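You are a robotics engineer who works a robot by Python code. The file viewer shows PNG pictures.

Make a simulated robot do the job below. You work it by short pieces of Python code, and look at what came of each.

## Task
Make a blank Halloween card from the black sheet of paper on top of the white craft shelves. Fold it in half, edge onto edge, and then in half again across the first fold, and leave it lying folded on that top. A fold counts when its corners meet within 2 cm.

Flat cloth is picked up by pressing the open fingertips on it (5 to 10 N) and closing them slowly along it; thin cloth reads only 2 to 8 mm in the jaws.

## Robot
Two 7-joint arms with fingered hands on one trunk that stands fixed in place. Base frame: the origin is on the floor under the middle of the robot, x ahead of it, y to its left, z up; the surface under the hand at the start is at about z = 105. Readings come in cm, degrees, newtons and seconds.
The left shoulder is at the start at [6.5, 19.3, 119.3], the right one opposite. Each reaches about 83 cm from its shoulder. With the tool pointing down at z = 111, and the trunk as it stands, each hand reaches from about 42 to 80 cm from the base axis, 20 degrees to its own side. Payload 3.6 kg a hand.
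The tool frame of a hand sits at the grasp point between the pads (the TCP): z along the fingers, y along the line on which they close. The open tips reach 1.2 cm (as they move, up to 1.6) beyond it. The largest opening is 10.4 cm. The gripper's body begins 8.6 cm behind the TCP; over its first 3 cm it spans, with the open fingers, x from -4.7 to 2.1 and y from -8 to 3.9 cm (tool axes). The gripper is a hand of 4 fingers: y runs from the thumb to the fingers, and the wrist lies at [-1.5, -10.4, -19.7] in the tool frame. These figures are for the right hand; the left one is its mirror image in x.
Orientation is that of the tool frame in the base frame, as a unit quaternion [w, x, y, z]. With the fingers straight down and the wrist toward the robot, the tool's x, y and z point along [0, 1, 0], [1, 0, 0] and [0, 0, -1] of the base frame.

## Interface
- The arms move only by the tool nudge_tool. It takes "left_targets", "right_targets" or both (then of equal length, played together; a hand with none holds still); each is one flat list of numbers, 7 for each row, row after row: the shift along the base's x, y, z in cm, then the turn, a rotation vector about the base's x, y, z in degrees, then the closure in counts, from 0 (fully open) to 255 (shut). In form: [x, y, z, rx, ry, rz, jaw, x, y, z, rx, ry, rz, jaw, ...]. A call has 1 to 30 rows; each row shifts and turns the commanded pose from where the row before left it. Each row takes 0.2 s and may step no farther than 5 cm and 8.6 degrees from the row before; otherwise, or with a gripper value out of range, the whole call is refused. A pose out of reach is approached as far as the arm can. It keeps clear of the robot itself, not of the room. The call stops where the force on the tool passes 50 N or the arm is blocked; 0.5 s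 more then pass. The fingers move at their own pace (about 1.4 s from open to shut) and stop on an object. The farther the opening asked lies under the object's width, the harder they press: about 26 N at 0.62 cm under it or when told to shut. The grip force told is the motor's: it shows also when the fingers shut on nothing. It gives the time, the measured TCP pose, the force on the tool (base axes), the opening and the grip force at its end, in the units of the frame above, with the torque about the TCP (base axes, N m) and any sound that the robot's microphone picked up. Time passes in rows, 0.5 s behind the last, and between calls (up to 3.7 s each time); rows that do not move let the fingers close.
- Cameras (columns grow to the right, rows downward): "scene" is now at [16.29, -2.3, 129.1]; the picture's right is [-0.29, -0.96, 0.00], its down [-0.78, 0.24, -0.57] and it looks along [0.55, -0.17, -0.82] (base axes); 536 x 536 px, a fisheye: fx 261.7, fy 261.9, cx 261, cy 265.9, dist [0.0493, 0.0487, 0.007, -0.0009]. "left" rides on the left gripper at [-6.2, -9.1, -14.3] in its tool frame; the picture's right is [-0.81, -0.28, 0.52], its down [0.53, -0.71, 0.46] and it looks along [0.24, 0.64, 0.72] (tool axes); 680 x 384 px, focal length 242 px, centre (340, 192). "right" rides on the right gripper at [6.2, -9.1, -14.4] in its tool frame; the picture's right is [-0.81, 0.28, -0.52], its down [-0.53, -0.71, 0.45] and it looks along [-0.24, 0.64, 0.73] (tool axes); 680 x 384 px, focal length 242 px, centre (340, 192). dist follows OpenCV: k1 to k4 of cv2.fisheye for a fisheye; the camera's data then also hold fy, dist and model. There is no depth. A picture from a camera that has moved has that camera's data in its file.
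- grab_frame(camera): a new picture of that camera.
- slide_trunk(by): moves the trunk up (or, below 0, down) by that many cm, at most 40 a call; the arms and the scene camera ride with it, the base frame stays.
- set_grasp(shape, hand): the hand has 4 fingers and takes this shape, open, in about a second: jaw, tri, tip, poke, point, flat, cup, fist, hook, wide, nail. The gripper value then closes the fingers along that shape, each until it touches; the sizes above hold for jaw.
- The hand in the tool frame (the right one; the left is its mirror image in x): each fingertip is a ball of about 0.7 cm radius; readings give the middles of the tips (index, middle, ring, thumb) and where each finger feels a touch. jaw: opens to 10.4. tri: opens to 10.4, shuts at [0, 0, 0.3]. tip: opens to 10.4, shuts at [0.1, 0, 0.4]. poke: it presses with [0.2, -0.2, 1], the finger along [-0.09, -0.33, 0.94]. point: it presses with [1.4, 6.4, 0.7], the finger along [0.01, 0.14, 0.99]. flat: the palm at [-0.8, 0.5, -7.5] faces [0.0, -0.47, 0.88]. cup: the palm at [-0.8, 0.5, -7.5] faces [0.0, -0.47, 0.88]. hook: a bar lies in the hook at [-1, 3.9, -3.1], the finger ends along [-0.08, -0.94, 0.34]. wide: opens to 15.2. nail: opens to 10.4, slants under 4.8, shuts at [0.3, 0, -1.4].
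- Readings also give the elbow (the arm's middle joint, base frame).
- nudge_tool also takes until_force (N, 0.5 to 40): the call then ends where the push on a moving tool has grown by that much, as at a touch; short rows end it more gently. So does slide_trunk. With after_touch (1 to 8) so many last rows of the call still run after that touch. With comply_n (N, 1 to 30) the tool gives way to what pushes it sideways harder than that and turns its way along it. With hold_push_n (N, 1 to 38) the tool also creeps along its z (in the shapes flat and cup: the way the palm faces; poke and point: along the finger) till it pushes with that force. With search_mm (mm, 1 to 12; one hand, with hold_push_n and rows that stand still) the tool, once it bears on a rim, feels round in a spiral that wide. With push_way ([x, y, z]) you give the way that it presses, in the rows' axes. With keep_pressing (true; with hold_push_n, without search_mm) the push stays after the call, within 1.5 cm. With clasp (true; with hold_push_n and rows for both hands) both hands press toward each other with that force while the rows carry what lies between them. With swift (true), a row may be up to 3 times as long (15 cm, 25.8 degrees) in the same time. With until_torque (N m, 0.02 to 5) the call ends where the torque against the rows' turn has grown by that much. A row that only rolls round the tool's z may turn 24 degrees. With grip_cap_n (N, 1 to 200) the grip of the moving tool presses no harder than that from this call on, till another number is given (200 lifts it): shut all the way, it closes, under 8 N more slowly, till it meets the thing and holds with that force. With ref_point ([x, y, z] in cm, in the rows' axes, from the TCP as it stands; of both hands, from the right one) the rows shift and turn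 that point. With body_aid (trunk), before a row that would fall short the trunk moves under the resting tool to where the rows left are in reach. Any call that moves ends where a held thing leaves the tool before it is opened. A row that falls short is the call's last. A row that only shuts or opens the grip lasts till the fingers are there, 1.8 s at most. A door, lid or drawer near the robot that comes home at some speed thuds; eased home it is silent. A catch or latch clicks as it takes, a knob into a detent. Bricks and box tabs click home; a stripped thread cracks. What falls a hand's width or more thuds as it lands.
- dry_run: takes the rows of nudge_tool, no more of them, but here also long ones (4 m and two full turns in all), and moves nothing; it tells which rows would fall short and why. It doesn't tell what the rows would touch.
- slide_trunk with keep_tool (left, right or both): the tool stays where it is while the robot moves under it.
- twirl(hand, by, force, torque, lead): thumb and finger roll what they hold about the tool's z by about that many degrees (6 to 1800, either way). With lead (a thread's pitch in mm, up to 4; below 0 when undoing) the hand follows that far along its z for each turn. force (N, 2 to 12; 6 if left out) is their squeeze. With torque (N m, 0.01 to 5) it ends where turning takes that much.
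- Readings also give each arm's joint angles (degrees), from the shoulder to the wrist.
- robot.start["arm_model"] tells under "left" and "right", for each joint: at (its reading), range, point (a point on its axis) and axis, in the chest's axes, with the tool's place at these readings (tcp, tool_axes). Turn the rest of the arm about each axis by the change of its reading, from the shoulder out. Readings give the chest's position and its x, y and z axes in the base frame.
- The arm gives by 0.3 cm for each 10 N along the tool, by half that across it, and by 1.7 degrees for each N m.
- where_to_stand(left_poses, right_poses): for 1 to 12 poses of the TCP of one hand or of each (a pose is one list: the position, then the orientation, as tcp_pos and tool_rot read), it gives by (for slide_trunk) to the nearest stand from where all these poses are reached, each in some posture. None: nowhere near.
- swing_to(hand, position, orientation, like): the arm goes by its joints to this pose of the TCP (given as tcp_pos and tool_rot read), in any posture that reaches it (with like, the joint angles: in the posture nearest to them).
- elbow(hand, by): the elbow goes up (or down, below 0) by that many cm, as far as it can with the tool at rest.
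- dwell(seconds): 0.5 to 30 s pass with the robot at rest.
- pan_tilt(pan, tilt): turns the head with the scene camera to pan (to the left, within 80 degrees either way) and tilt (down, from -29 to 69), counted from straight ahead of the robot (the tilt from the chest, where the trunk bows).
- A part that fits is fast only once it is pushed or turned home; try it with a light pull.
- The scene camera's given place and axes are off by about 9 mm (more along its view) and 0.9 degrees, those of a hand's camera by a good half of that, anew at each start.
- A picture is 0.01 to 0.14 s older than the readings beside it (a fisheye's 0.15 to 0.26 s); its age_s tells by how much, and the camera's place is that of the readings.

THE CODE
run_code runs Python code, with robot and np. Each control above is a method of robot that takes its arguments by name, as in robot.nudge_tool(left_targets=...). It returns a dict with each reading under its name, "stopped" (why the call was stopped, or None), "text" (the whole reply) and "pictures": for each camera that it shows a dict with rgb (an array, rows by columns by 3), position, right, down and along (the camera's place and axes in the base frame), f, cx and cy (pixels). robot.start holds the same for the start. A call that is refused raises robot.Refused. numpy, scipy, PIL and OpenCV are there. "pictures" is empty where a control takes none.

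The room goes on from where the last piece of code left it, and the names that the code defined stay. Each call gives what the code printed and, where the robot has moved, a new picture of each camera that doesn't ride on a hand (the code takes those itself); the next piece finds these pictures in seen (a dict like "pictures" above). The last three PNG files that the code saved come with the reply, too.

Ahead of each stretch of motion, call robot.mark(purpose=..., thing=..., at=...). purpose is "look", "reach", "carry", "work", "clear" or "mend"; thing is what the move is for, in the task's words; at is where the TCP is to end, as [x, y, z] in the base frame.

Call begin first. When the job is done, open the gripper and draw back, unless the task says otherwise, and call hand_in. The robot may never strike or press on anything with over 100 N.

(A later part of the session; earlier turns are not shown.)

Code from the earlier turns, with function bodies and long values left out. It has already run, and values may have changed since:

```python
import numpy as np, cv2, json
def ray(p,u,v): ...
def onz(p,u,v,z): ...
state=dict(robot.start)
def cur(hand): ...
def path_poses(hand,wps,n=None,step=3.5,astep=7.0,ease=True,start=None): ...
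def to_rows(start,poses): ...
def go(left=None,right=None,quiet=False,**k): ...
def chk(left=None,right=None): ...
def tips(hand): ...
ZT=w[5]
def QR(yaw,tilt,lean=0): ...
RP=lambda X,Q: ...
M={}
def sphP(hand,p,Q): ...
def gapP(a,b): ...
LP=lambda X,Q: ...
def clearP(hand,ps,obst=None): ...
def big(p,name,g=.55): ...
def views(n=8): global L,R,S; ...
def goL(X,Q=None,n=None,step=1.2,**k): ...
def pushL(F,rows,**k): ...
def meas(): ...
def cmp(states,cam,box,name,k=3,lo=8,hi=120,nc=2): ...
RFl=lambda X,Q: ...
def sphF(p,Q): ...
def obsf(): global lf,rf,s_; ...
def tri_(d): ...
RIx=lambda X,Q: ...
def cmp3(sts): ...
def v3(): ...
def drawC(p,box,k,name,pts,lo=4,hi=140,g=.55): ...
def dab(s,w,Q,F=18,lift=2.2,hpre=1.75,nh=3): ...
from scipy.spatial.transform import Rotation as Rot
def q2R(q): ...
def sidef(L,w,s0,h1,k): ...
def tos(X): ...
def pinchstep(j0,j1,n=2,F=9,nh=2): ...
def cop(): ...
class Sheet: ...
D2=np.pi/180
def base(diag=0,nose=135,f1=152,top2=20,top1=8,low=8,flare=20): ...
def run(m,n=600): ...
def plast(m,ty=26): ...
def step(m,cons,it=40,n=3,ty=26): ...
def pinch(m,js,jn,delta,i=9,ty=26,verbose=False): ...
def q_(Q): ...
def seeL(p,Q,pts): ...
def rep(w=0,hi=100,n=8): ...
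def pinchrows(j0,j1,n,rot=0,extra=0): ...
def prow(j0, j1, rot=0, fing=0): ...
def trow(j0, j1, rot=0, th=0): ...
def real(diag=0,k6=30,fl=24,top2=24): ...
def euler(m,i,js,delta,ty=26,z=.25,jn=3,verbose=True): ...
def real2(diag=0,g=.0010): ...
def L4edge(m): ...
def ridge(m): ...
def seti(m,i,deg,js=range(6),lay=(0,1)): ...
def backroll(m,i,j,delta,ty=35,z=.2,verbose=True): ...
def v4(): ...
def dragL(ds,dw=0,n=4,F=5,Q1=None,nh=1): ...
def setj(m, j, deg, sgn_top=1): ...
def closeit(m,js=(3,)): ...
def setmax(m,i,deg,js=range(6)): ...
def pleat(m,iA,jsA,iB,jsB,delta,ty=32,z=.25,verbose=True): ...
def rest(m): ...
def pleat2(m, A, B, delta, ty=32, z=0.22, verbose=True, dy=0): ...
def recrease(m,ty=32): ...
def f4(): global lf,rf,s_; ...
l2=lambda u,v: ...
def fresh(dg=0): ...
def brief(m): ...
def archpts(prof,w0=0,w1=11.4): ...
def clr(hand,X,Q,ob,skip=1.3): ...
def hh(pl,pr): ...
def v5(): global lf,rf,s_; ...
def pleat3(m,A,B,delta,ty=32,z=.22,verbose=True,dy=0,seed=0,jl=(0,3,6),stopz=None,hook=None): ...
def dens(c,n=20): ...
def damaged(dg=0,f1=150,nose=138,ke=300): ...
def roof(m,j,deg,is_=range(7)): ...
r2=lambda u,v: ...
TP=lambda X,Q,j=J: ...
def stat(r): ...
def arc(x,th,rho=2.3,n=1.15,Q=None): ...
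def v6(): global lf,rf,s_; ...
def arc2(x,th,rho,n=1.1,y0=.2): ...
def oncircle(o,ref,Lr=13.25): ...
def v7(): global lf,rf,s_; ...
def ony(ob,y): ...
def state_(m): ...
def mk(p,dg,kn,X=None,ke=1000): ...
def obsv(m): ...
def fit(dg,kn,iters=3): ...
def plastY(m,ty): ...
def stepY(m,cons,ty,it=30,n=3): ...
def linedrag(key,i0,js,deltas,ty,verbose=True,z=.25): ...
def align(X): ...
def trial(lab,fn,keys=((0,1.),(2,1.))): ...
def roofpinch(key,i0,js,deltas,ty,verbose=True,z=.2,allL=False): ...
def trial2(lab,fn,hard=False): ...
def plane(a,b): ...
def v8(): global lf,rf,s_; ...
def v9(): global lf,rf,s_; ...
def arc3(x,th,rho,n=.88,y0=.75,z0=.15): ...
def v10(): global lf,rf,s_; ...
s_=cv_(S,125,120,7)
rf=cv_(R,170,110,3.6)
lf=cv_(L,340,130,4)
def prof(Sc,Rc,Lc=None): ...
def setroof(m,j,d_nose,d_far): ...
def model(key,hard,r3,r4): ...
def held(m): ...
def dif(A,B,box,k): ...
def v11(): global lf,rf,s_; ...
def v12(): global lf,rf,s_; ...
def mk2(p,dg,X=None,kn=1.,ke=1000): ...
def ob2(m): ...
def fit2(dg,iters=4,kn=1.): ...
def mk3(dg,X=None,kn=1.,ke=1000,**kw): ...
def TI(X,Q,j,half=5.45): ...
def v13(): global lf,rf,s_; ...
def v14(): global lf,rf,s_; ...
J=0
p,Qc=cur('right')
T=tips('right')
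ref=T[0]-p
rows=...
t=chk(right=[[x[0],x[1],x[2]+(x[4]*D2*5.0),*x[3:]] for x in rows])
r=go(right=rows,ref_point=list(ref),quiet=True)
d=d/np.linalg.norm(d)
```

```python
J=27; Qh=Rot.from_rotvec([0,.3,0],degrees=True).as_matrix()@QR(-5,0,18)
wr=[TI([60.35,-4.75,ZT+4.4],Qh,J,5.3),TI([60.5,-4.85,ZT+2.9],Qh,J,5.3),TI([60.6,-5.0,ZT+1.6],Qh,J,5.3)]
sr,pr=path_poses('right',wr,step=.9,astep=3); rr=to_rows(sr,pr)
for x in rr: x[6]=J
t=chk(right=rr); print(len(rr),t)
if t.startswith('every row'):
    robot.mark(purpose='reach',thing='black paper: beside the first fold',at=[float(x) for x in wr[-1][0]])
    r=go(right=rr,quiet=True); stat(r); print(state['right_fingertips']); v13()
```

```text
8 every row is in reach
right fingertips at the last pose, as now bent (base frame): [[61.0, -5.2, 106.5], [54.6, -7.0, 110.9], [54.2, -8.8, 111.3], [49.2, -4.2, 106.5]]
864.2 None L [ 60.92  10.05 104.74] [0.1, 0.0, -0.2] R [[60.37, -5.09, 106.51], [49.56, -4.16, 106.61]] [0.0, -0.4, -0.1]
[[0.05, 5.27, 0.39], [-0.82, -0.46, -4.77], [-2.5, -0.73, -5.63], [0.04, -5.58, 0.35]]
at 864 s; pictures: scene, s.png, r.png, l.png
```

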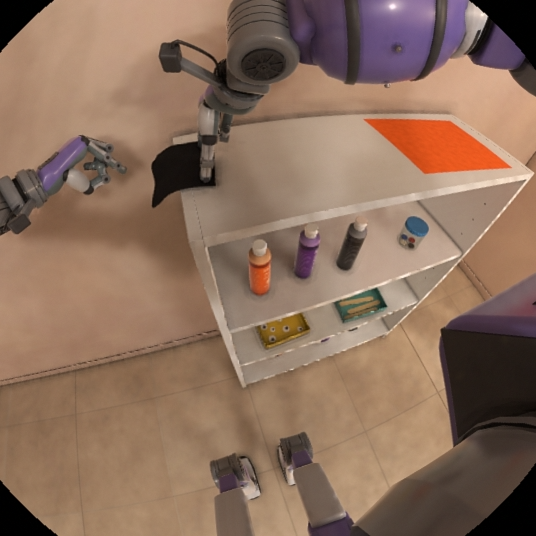

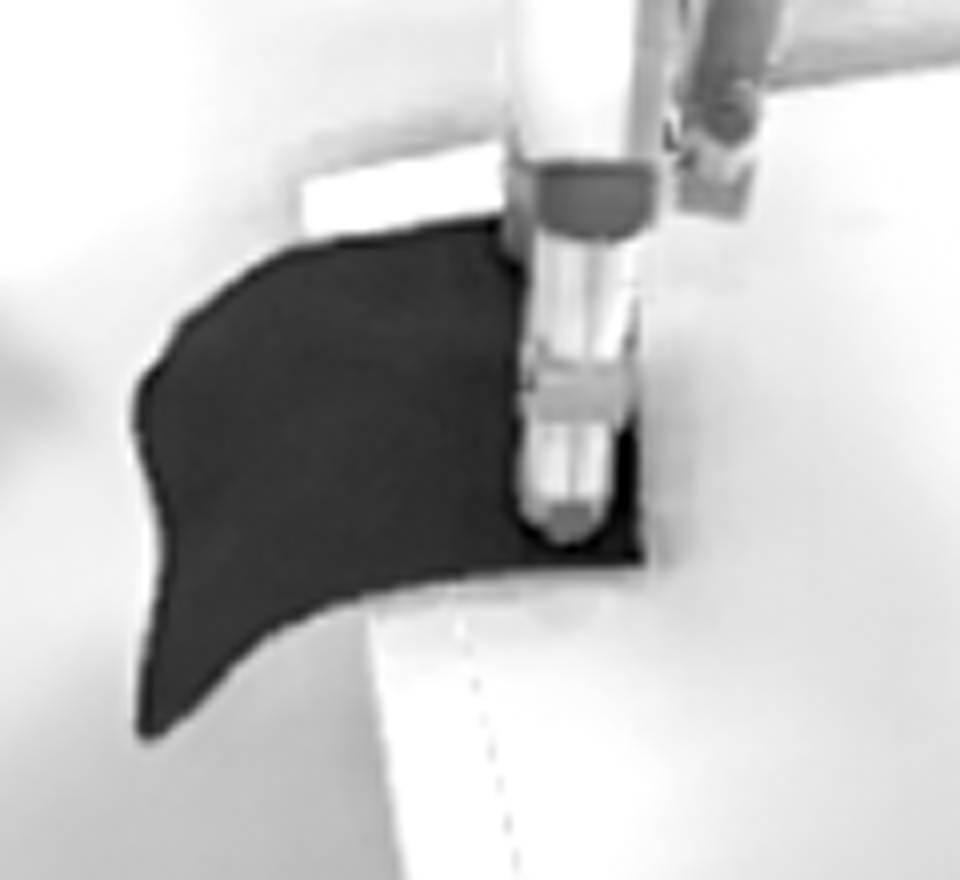

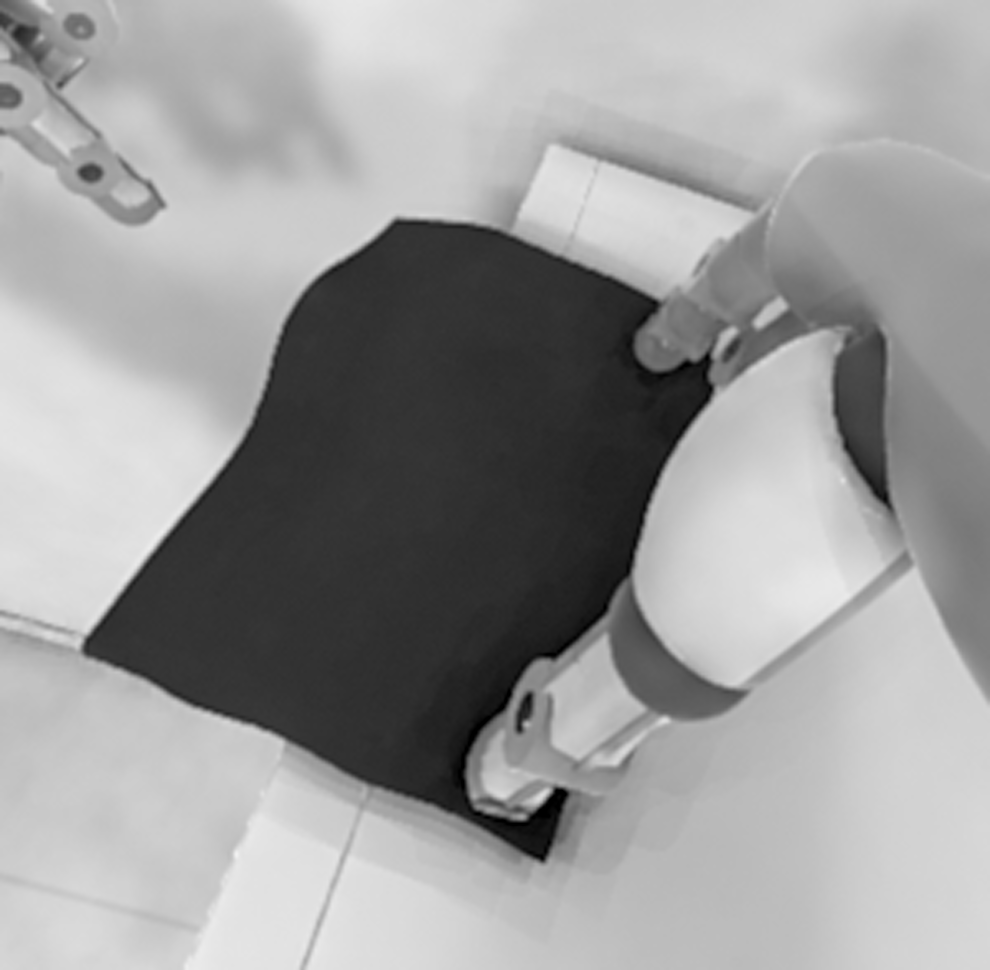

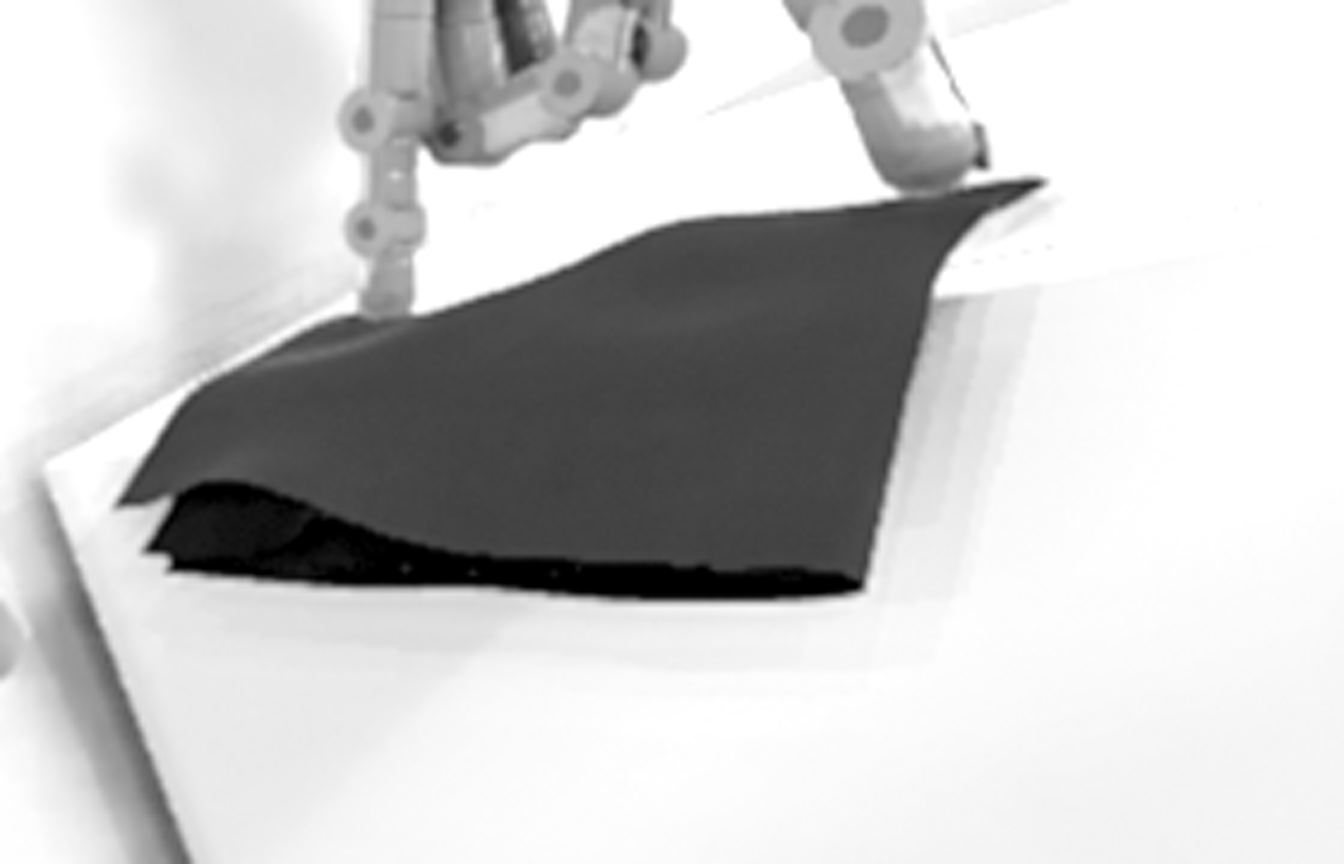

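```python
p,Qc=cur('right')
robot.mark(purpose='carry',thing='black paper: back onto the top',at=[float(x) for x in p+[0,-11.5,-.7]])
r=go(right=[[0,0,-.4,0,0,0,J],[0,0,-.3,0,0,0,J],[0,0,-.1,0,0,0,J],[0,-.25,0,0,0,0,J],[0,-.6,0,0,0,0,J],[0,-.8,0,0,0,0,J],[0,-.9,0,0,0,0,J]],hold_push_n=5,push_way=[0,0,-1],keep_pressing=True,quiet=True); stat(r); print(state['right_fingertips'],state['right_ft_torque']); v13()
```

```text
866.1 None L [ 60.89  10.07 104.76] [0.5, -0.1, 0.2] R [[60.51, -7.51, 105.93], [49.82, -6.65, 106.02]] [-0.2, 2.1, 6.3]
[[0.05, 5.27, 0.39], [-0.82, -0.46, -4.77], [-2.5, -0.73, -5.63], [-0.01, -5.46, 0.29]] [0.07, 0.0, -0.02]
at 866 s; pictures: scene, s.png, r.png, l.png
```

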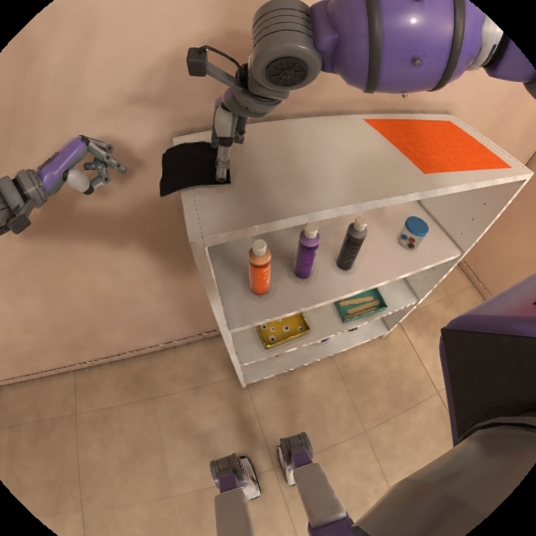

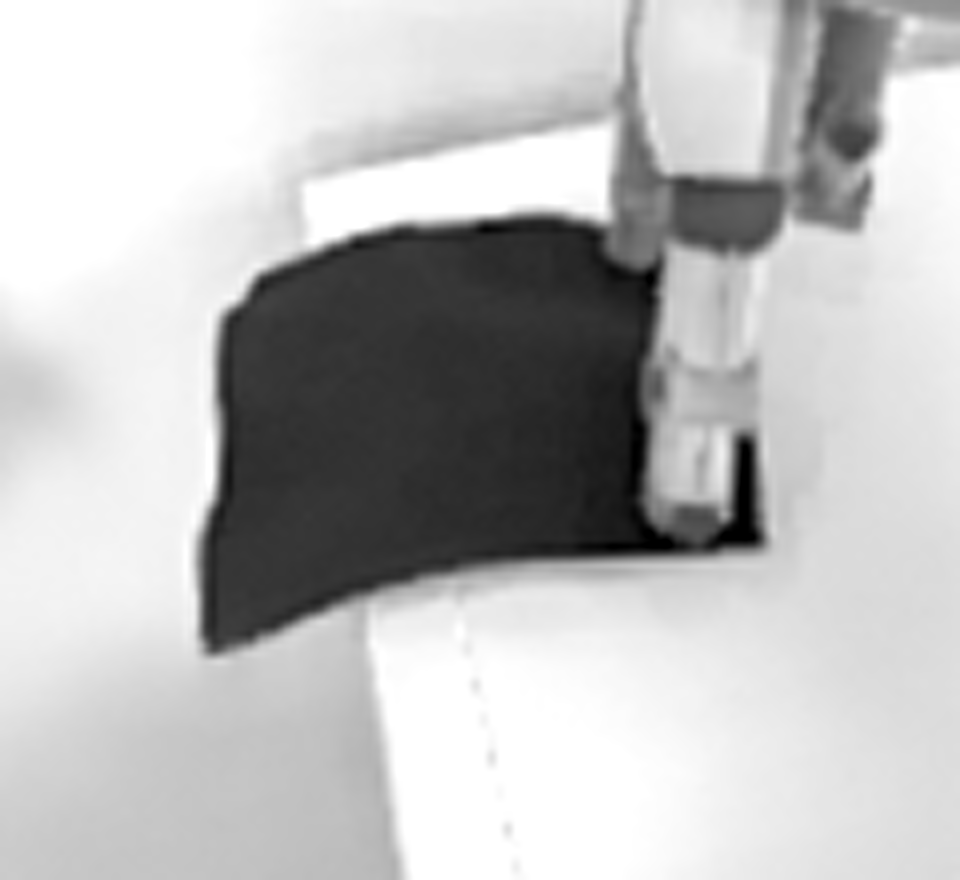

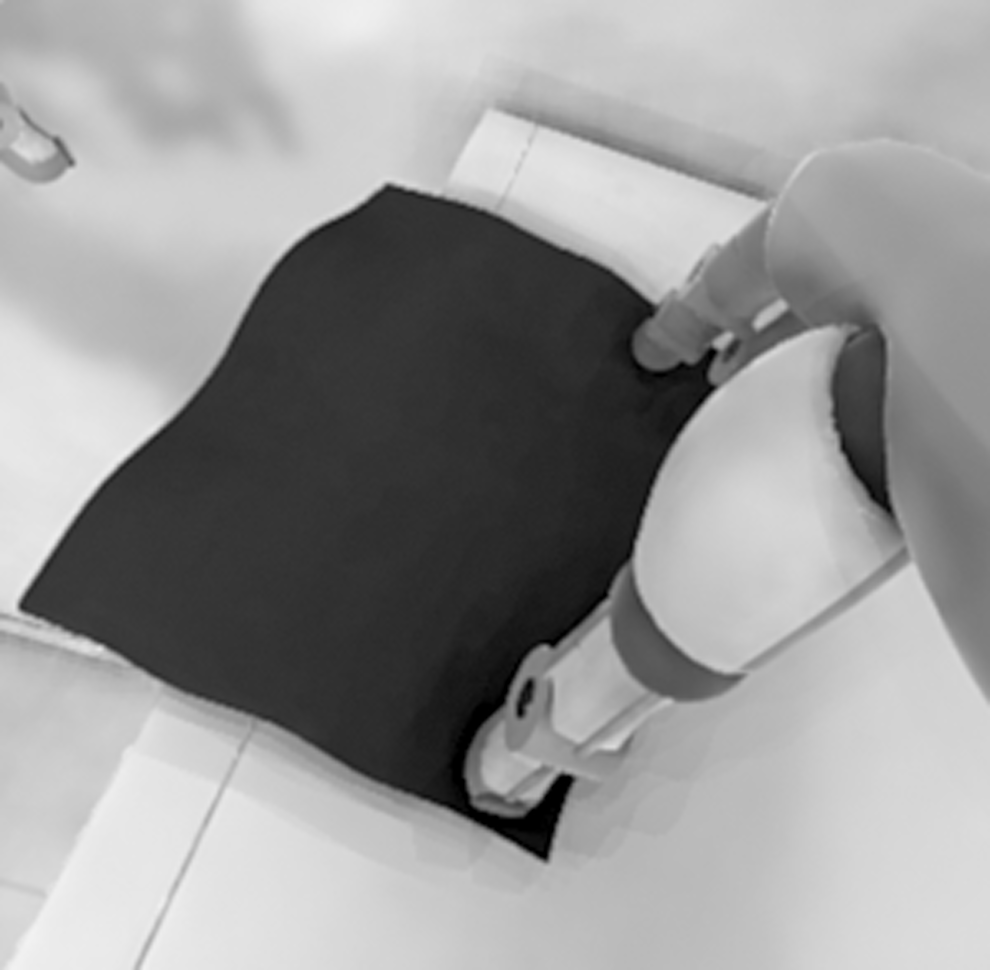

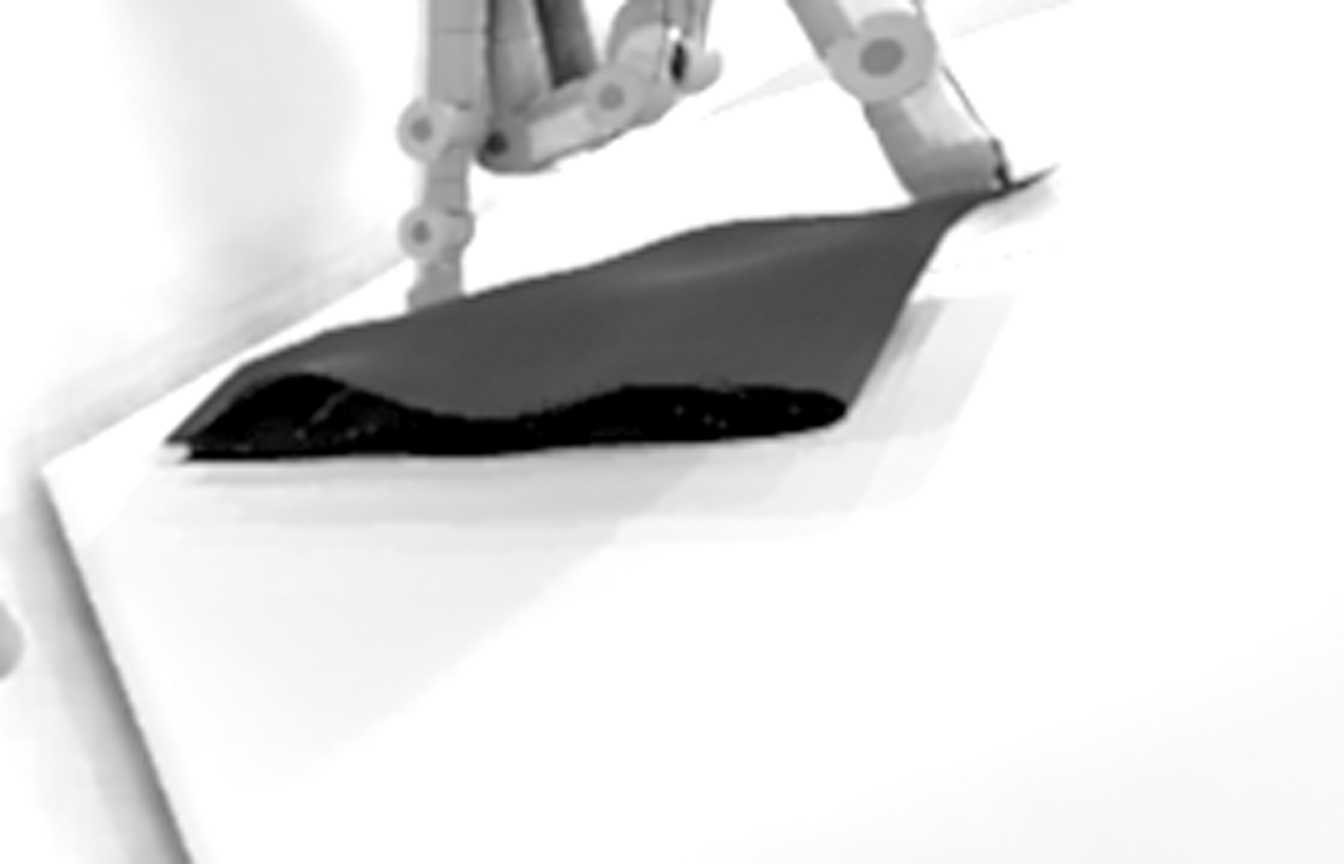

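```python
import time, linecache
ks=[k for k in linecache.cache if k.startswith('code')]
ks=sorted(ks,key=lambda s:int(''.join(ch for ch in s if ch.isdigit()) or 0))
print(state['text'])
v13()
```

```text
time: 866.1
left_tcp_pos: [60.86, 10.41, 104.87]
left_tool_rot: [0.4, 0.86, 0.316, 0.018]
left_contact_force: [0.5, -0.1, 0.2]
left_ft_torque: [-0.01, -0.03, 0.0]
left_finger_gap: 0.0
left_grip_force: 0.0
left_shape: poke
left_fingertips: [[-0.14, 0.1, 0.31], [0.83, -0.29, -4.66], [2.46, -0.65, -5.53], [-0.59, -0.36, -4.04]]
left_joint angles: [127.3, 52.9, -120.7, 91.3, -140.5, -25.4, -115.5]
left_elbow: [27.35, 42.77, 121.16]
right_tcp_pos: [55.25, -7.21, 106.29]
right_tool_rot: [-0.105, 0.729, 0.667, 0.114]
right_contact_force: [-0.2, 2.1, 6.3]
right_still pressing with: 5
right_ft_torque: [0.07, 0.0, -0.02]
right_finger_gap: 9.58
right_grip_force: 1.9
right_shape: tip
right_fingertips: [[0.05, 5.27, 0.39], [-0.82, -0.46, -4.77], [-2.5, -0.73, -5.63], [-0.01, -5.46, 0.29]]
right_joint angles: [-33.9, 139.0, 63.6, 111.9, 72.3, -52.5, 90.8]
right_elbow: [29.26, -37.75, 130.19]
right joints allow a turn about the tool's z of: [30.0, -40.0]
trunk travel left (down, up): [-42.0, 11.6]
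chest position: [4.86, 0.04, 119.71]
chest axes: [[0.8951, -0.0001, -0.4458], [0.0, 1.0, -0.0002], [0.4458, 0.0002, 0.8951]]
head pan, tilt: [-16.8, 54.9]
at 866 s; pictures: s.png, r.png, l.png
```

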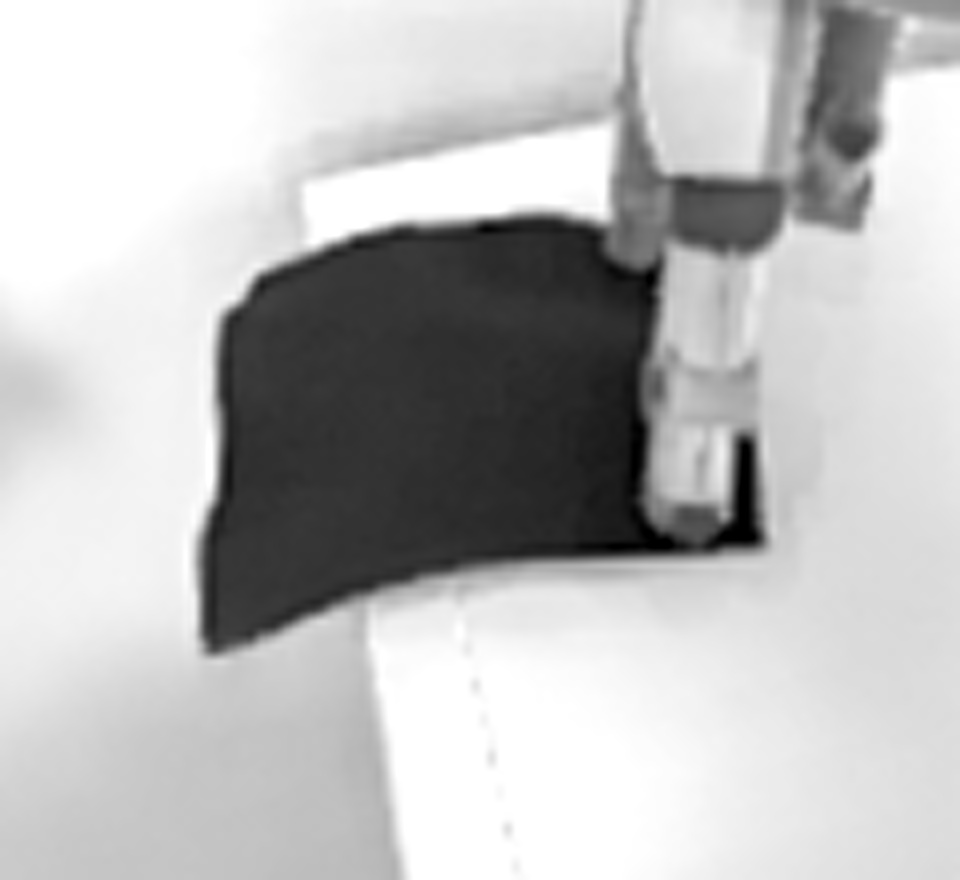

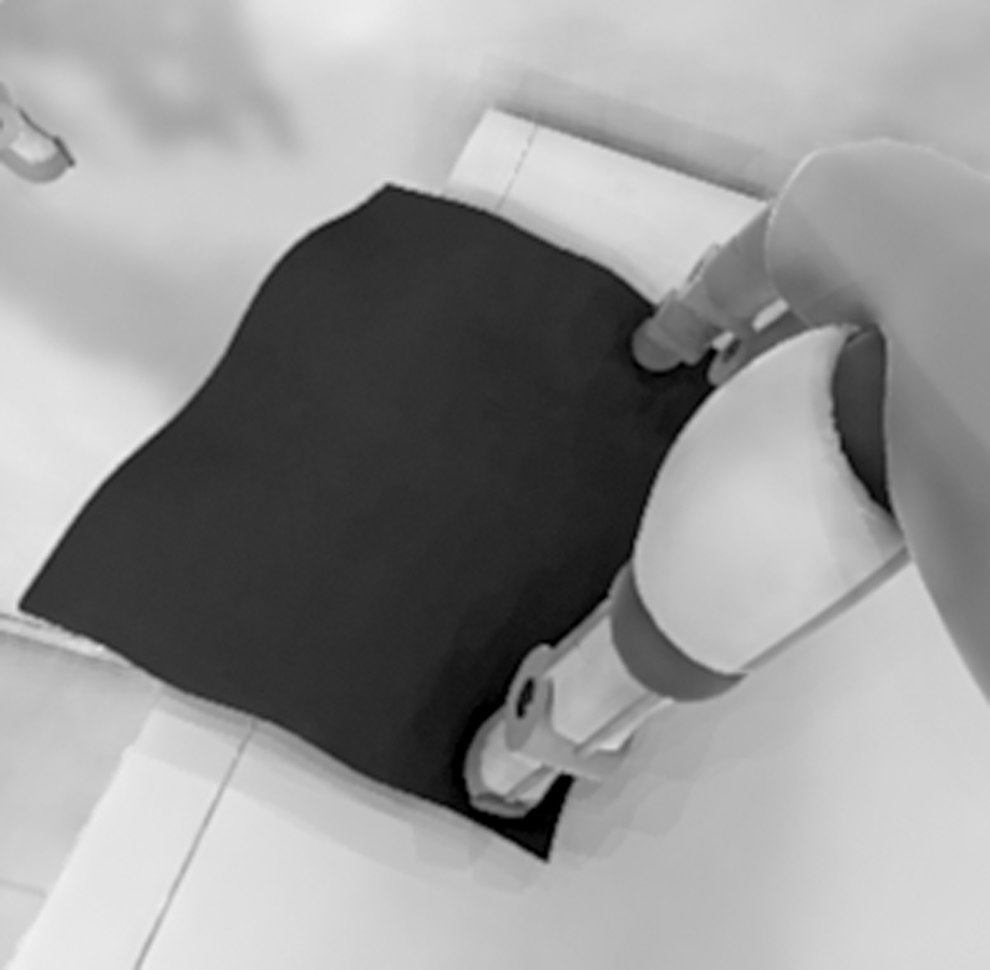

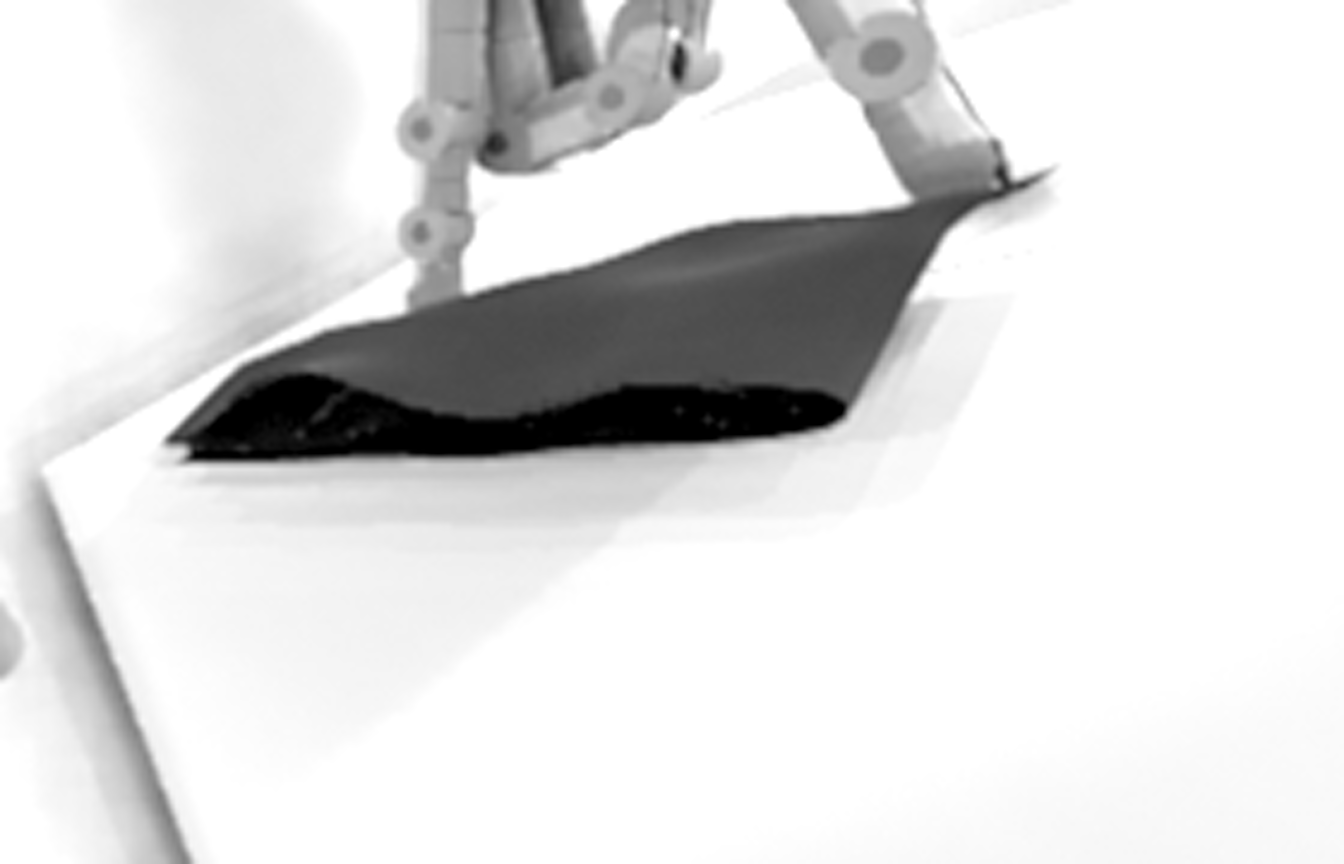

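```python
p,Qc=cur('right')
robot.mark(purpose='carry',thing='black paper: back onto the top',at=[float(x) for x in p+[0,-8.5,0]])
rows=[[0,-a,0,0,0,0,J] for a in (.3,.6,.8,.9,.9,.9,.9,.9,.9,.8,.4,.2)]
print(chk(right=rows)[:40])
r=go(right=rows,hold_push_n=4,push_way=[0,0,-1],keep_pressing=True,quiet=True); stat(r); print(state['right_fingertips'],state['right_ft_torque']); v12()
```

```text
every row is in reach
right fingertips a
868.9 None L [ 60.89  10.07 104.75] [-0.7, -0.7, 0.0] R [[60.15, -15.79, 105.81], [50.1, -15.03, 105.87]] [0.1, 0.5, 3.3]
[[0.16, 4.82, 0.43], [-0.84, -0.43, -4.88], [-2.5, -0.73, -5.63], [0.08, -5.25, 0.36]] [0.04, -0.1, 0.04]
at 869 s; pictures: scene, s.png, r.png, l.png
```

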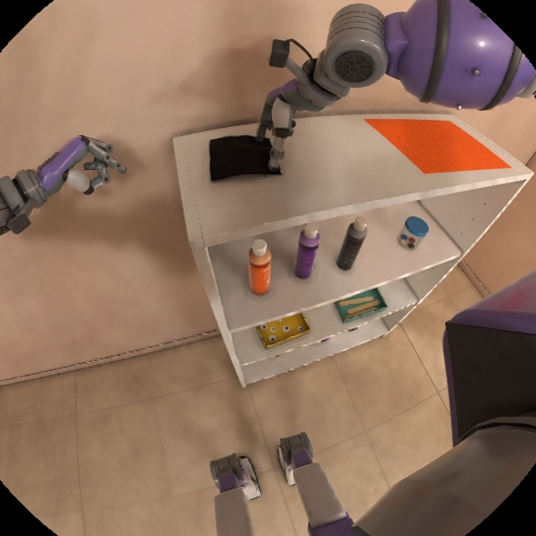

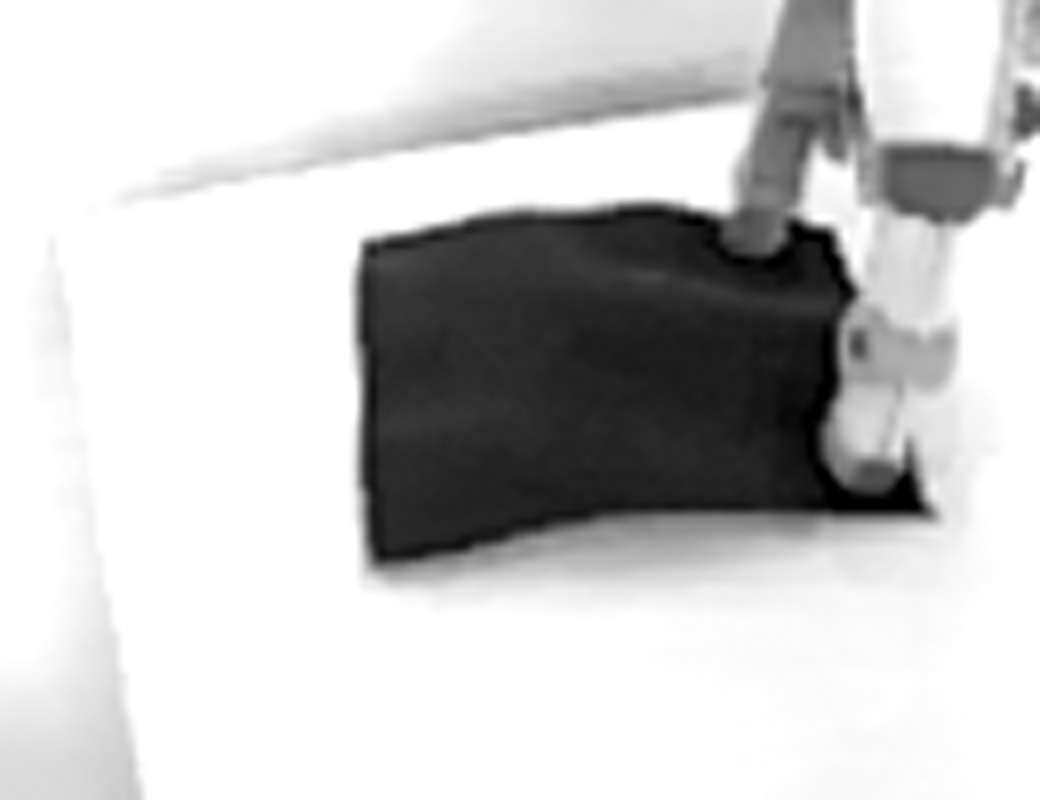

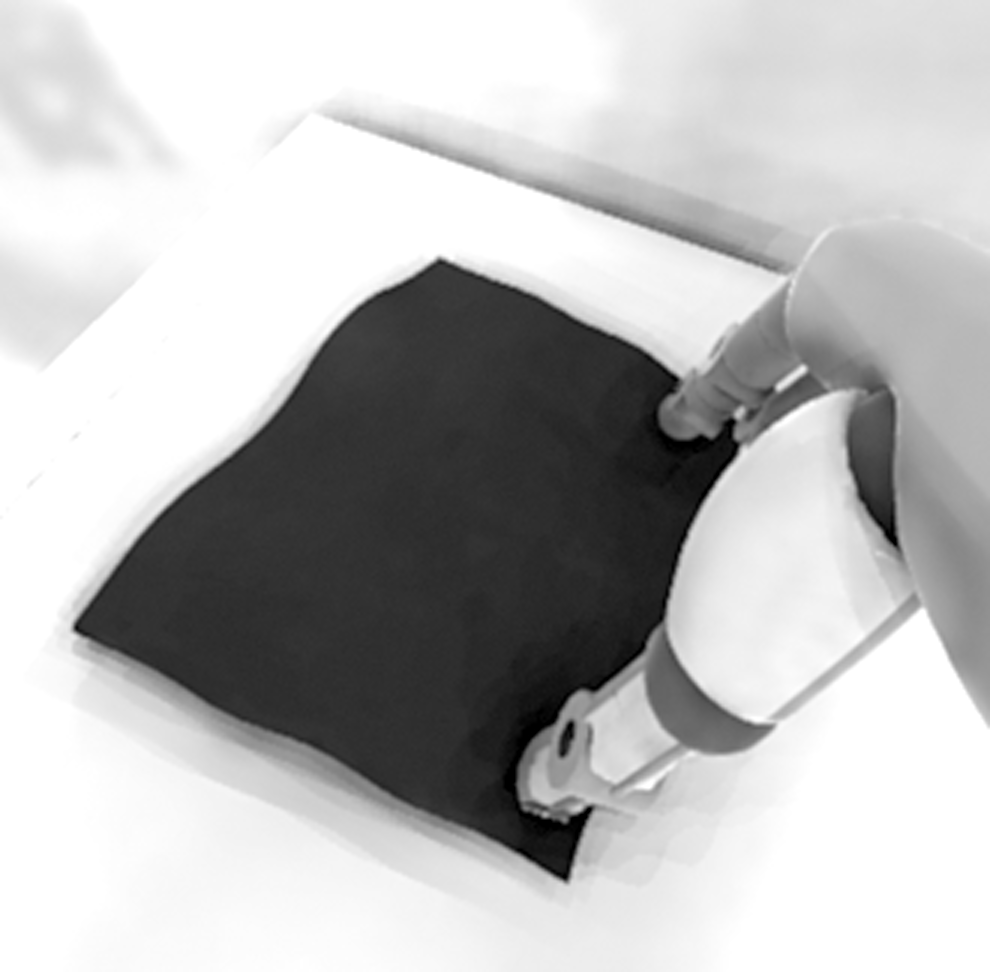

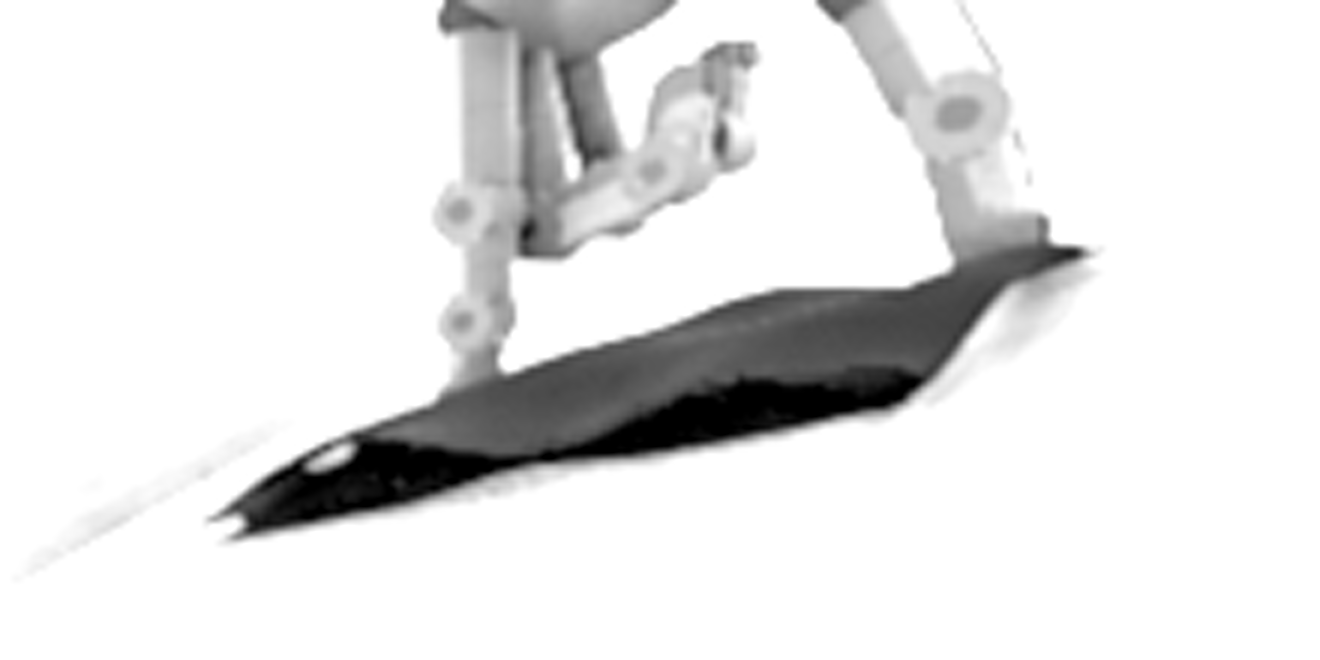

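```python
p,Qc=cur('right'); T=tips('right'); ref=T[0]-p
rows=[[0,0,.1,0,2.2,0,J]]*4+[[0,-.05,.33,0,0,0,J]]*7+[[0,-.3,.6,0,-1.5,0,J],[0,-.6,.9,0,-2,0,J],[0,-.9,1.1,0,-2.5,0,J],[0,-.9,.9,0,-2,0,J],[0,-.5,.4,0,-.8,0,J]]
t=chk(right=[[x[0],x[1],x[2]+(x[4]*D2*5.0),*x[3:]] for x in rows]); print(t[:30])
robot.mark(purpose='clear',thing='black paper',at=[float(x) for x in p+[0,-3.5,6.6]])
r=go(right=rows,ref_point=list(ref),quiet=True); stat(r); v12()
```

```text
every row is in reach
right fi
870.0 stopped in row 4 (right hand): the held thing left the tool; the commanded pose is now the measured one L [ 60.89  10.05 104.77] [0.7, -0.4, -0.3] R [[60.53, -16.28, 105.79], [49.75, -15.39, 106.97]] [0.5, -0.3, -0.1]
at 870 s; pictures: scene, s.png, r.png, l.png
```

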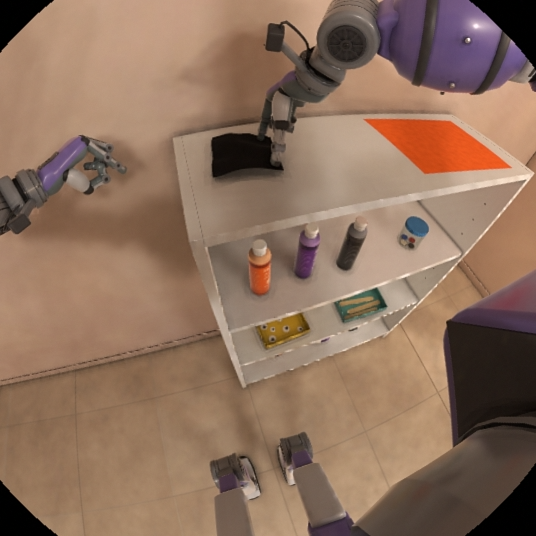

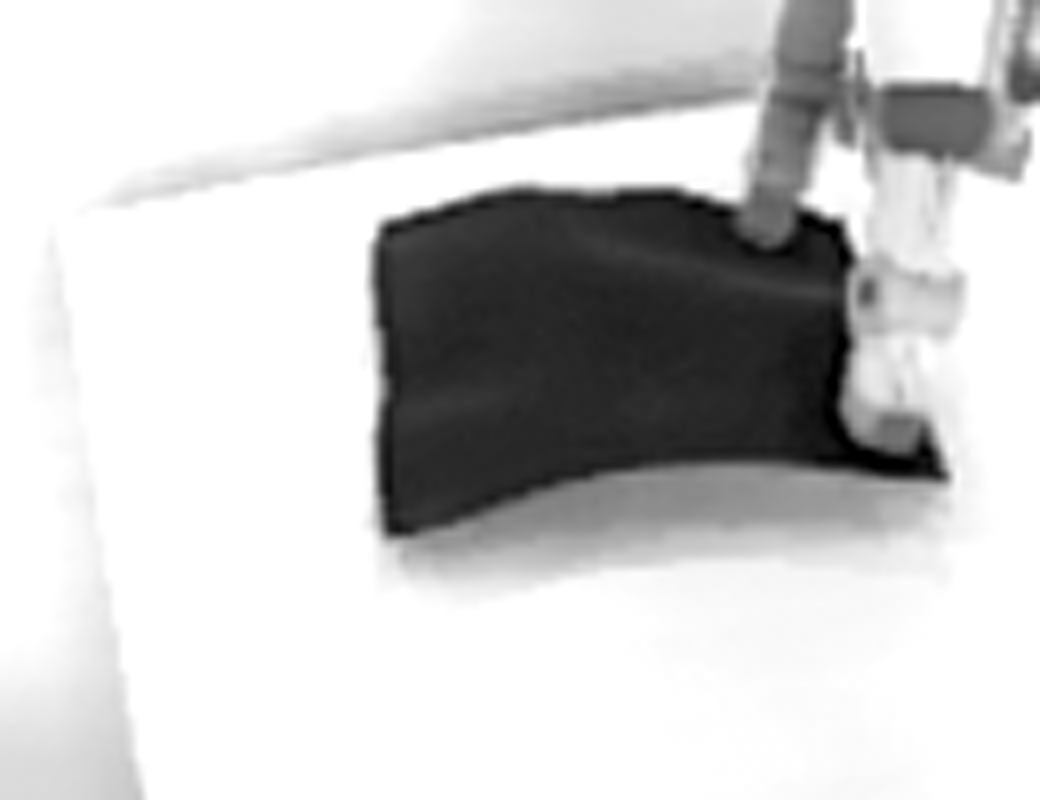

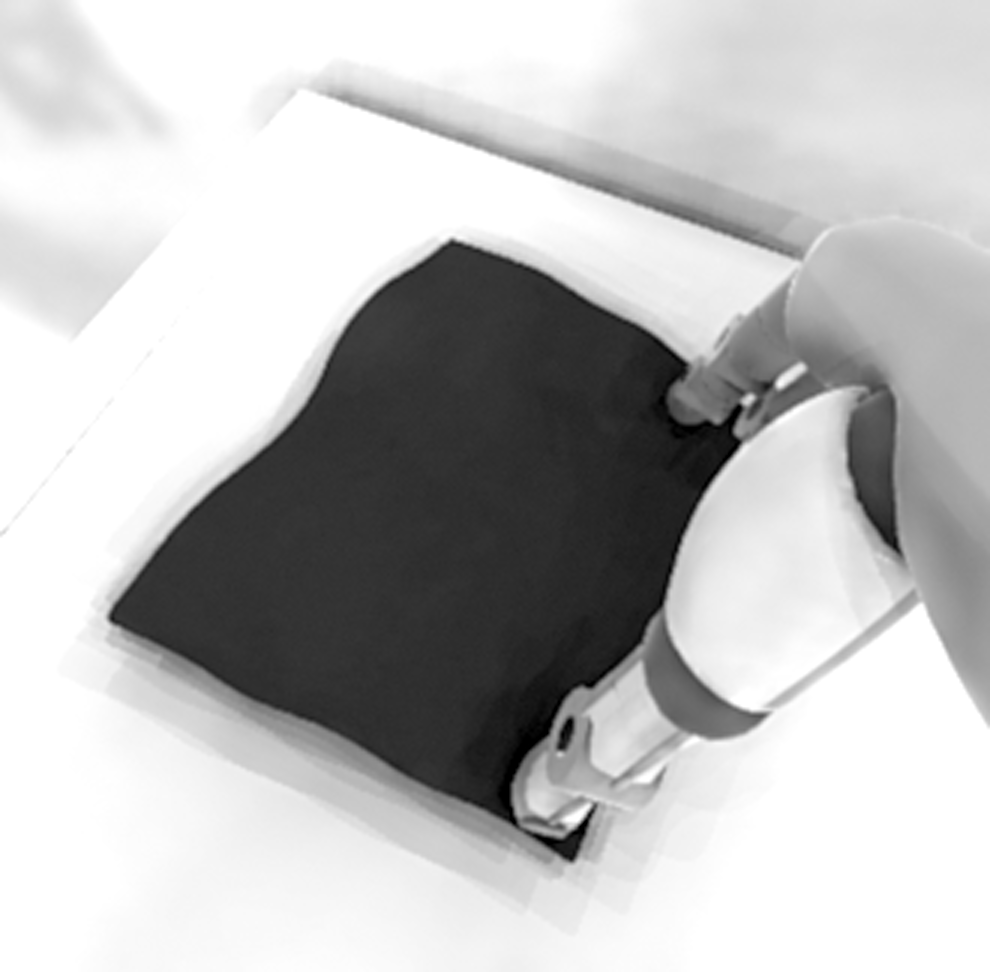

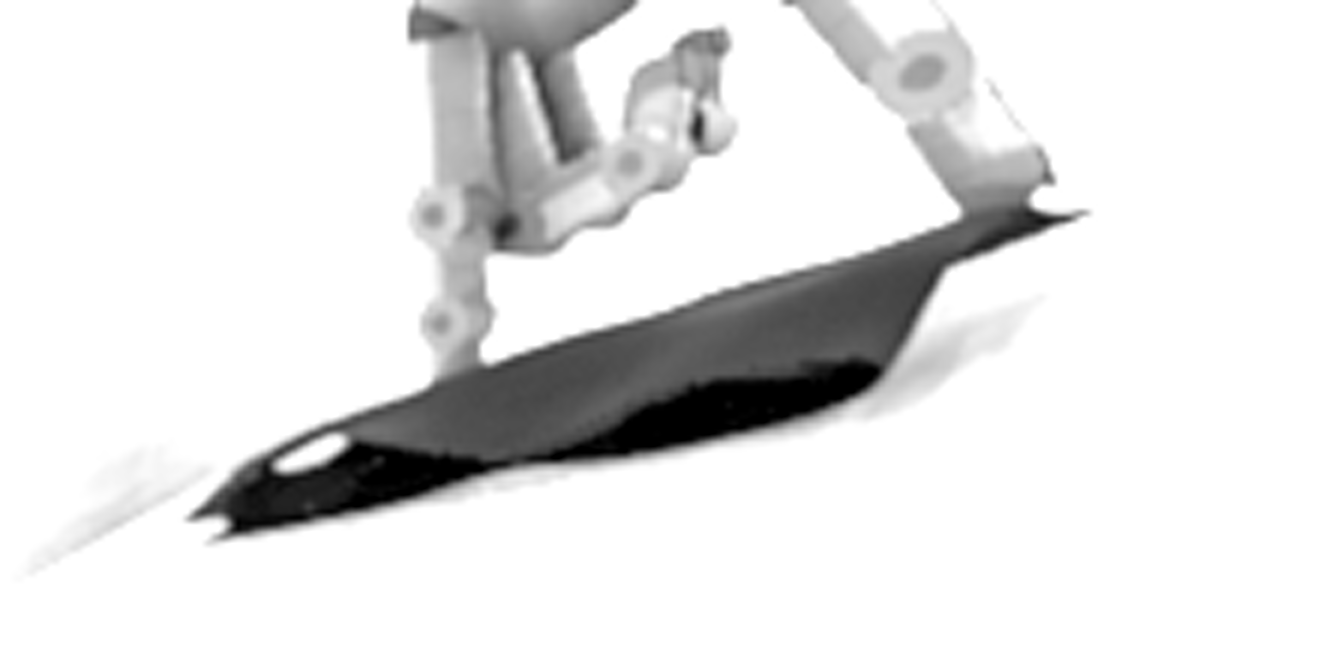

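```python
p,Qc=cur('right'); T=tips('right'); ref=T[0]-p
rows=[[0,-.03,.3,0,.5,0,J]]*2+[[0,-.05,.33,0,0,0,J]]*6+[[0,-.3,.6,0,-1.5,0,J],[0,-.6,.9,0,-2,0,J],[0,-.9,1.1,0,-2,0,J],[0,-.9,.9,0,-1.5,0,J],[0,-.5,.4,0,-.8,0,J]]
t=chk(right=[[x[0],x[1],x[2]+(x[4]*D2*5.0),*x[3:]] for x in rows]); print(t[:30])
robot.mark(purpose='clear',thing='black paper',at=[float(x) for x in p+[0,-3.5,5.9]])
r=go(right=rows,ref_point=list(ref),quiet=True); stat(r); v12()
```

```text
every row is in reach
right fi
873.1 None L [ 60.93  10.06 104.73] [0.1, 0.1, 0.7] R [[60.63, -19.59, 112.45], [49.79, -18.69, 112.35]] [-0.1, -0.6, -1.0]
at 873 s; pictures: scene, s.png, r.png, l.png
```

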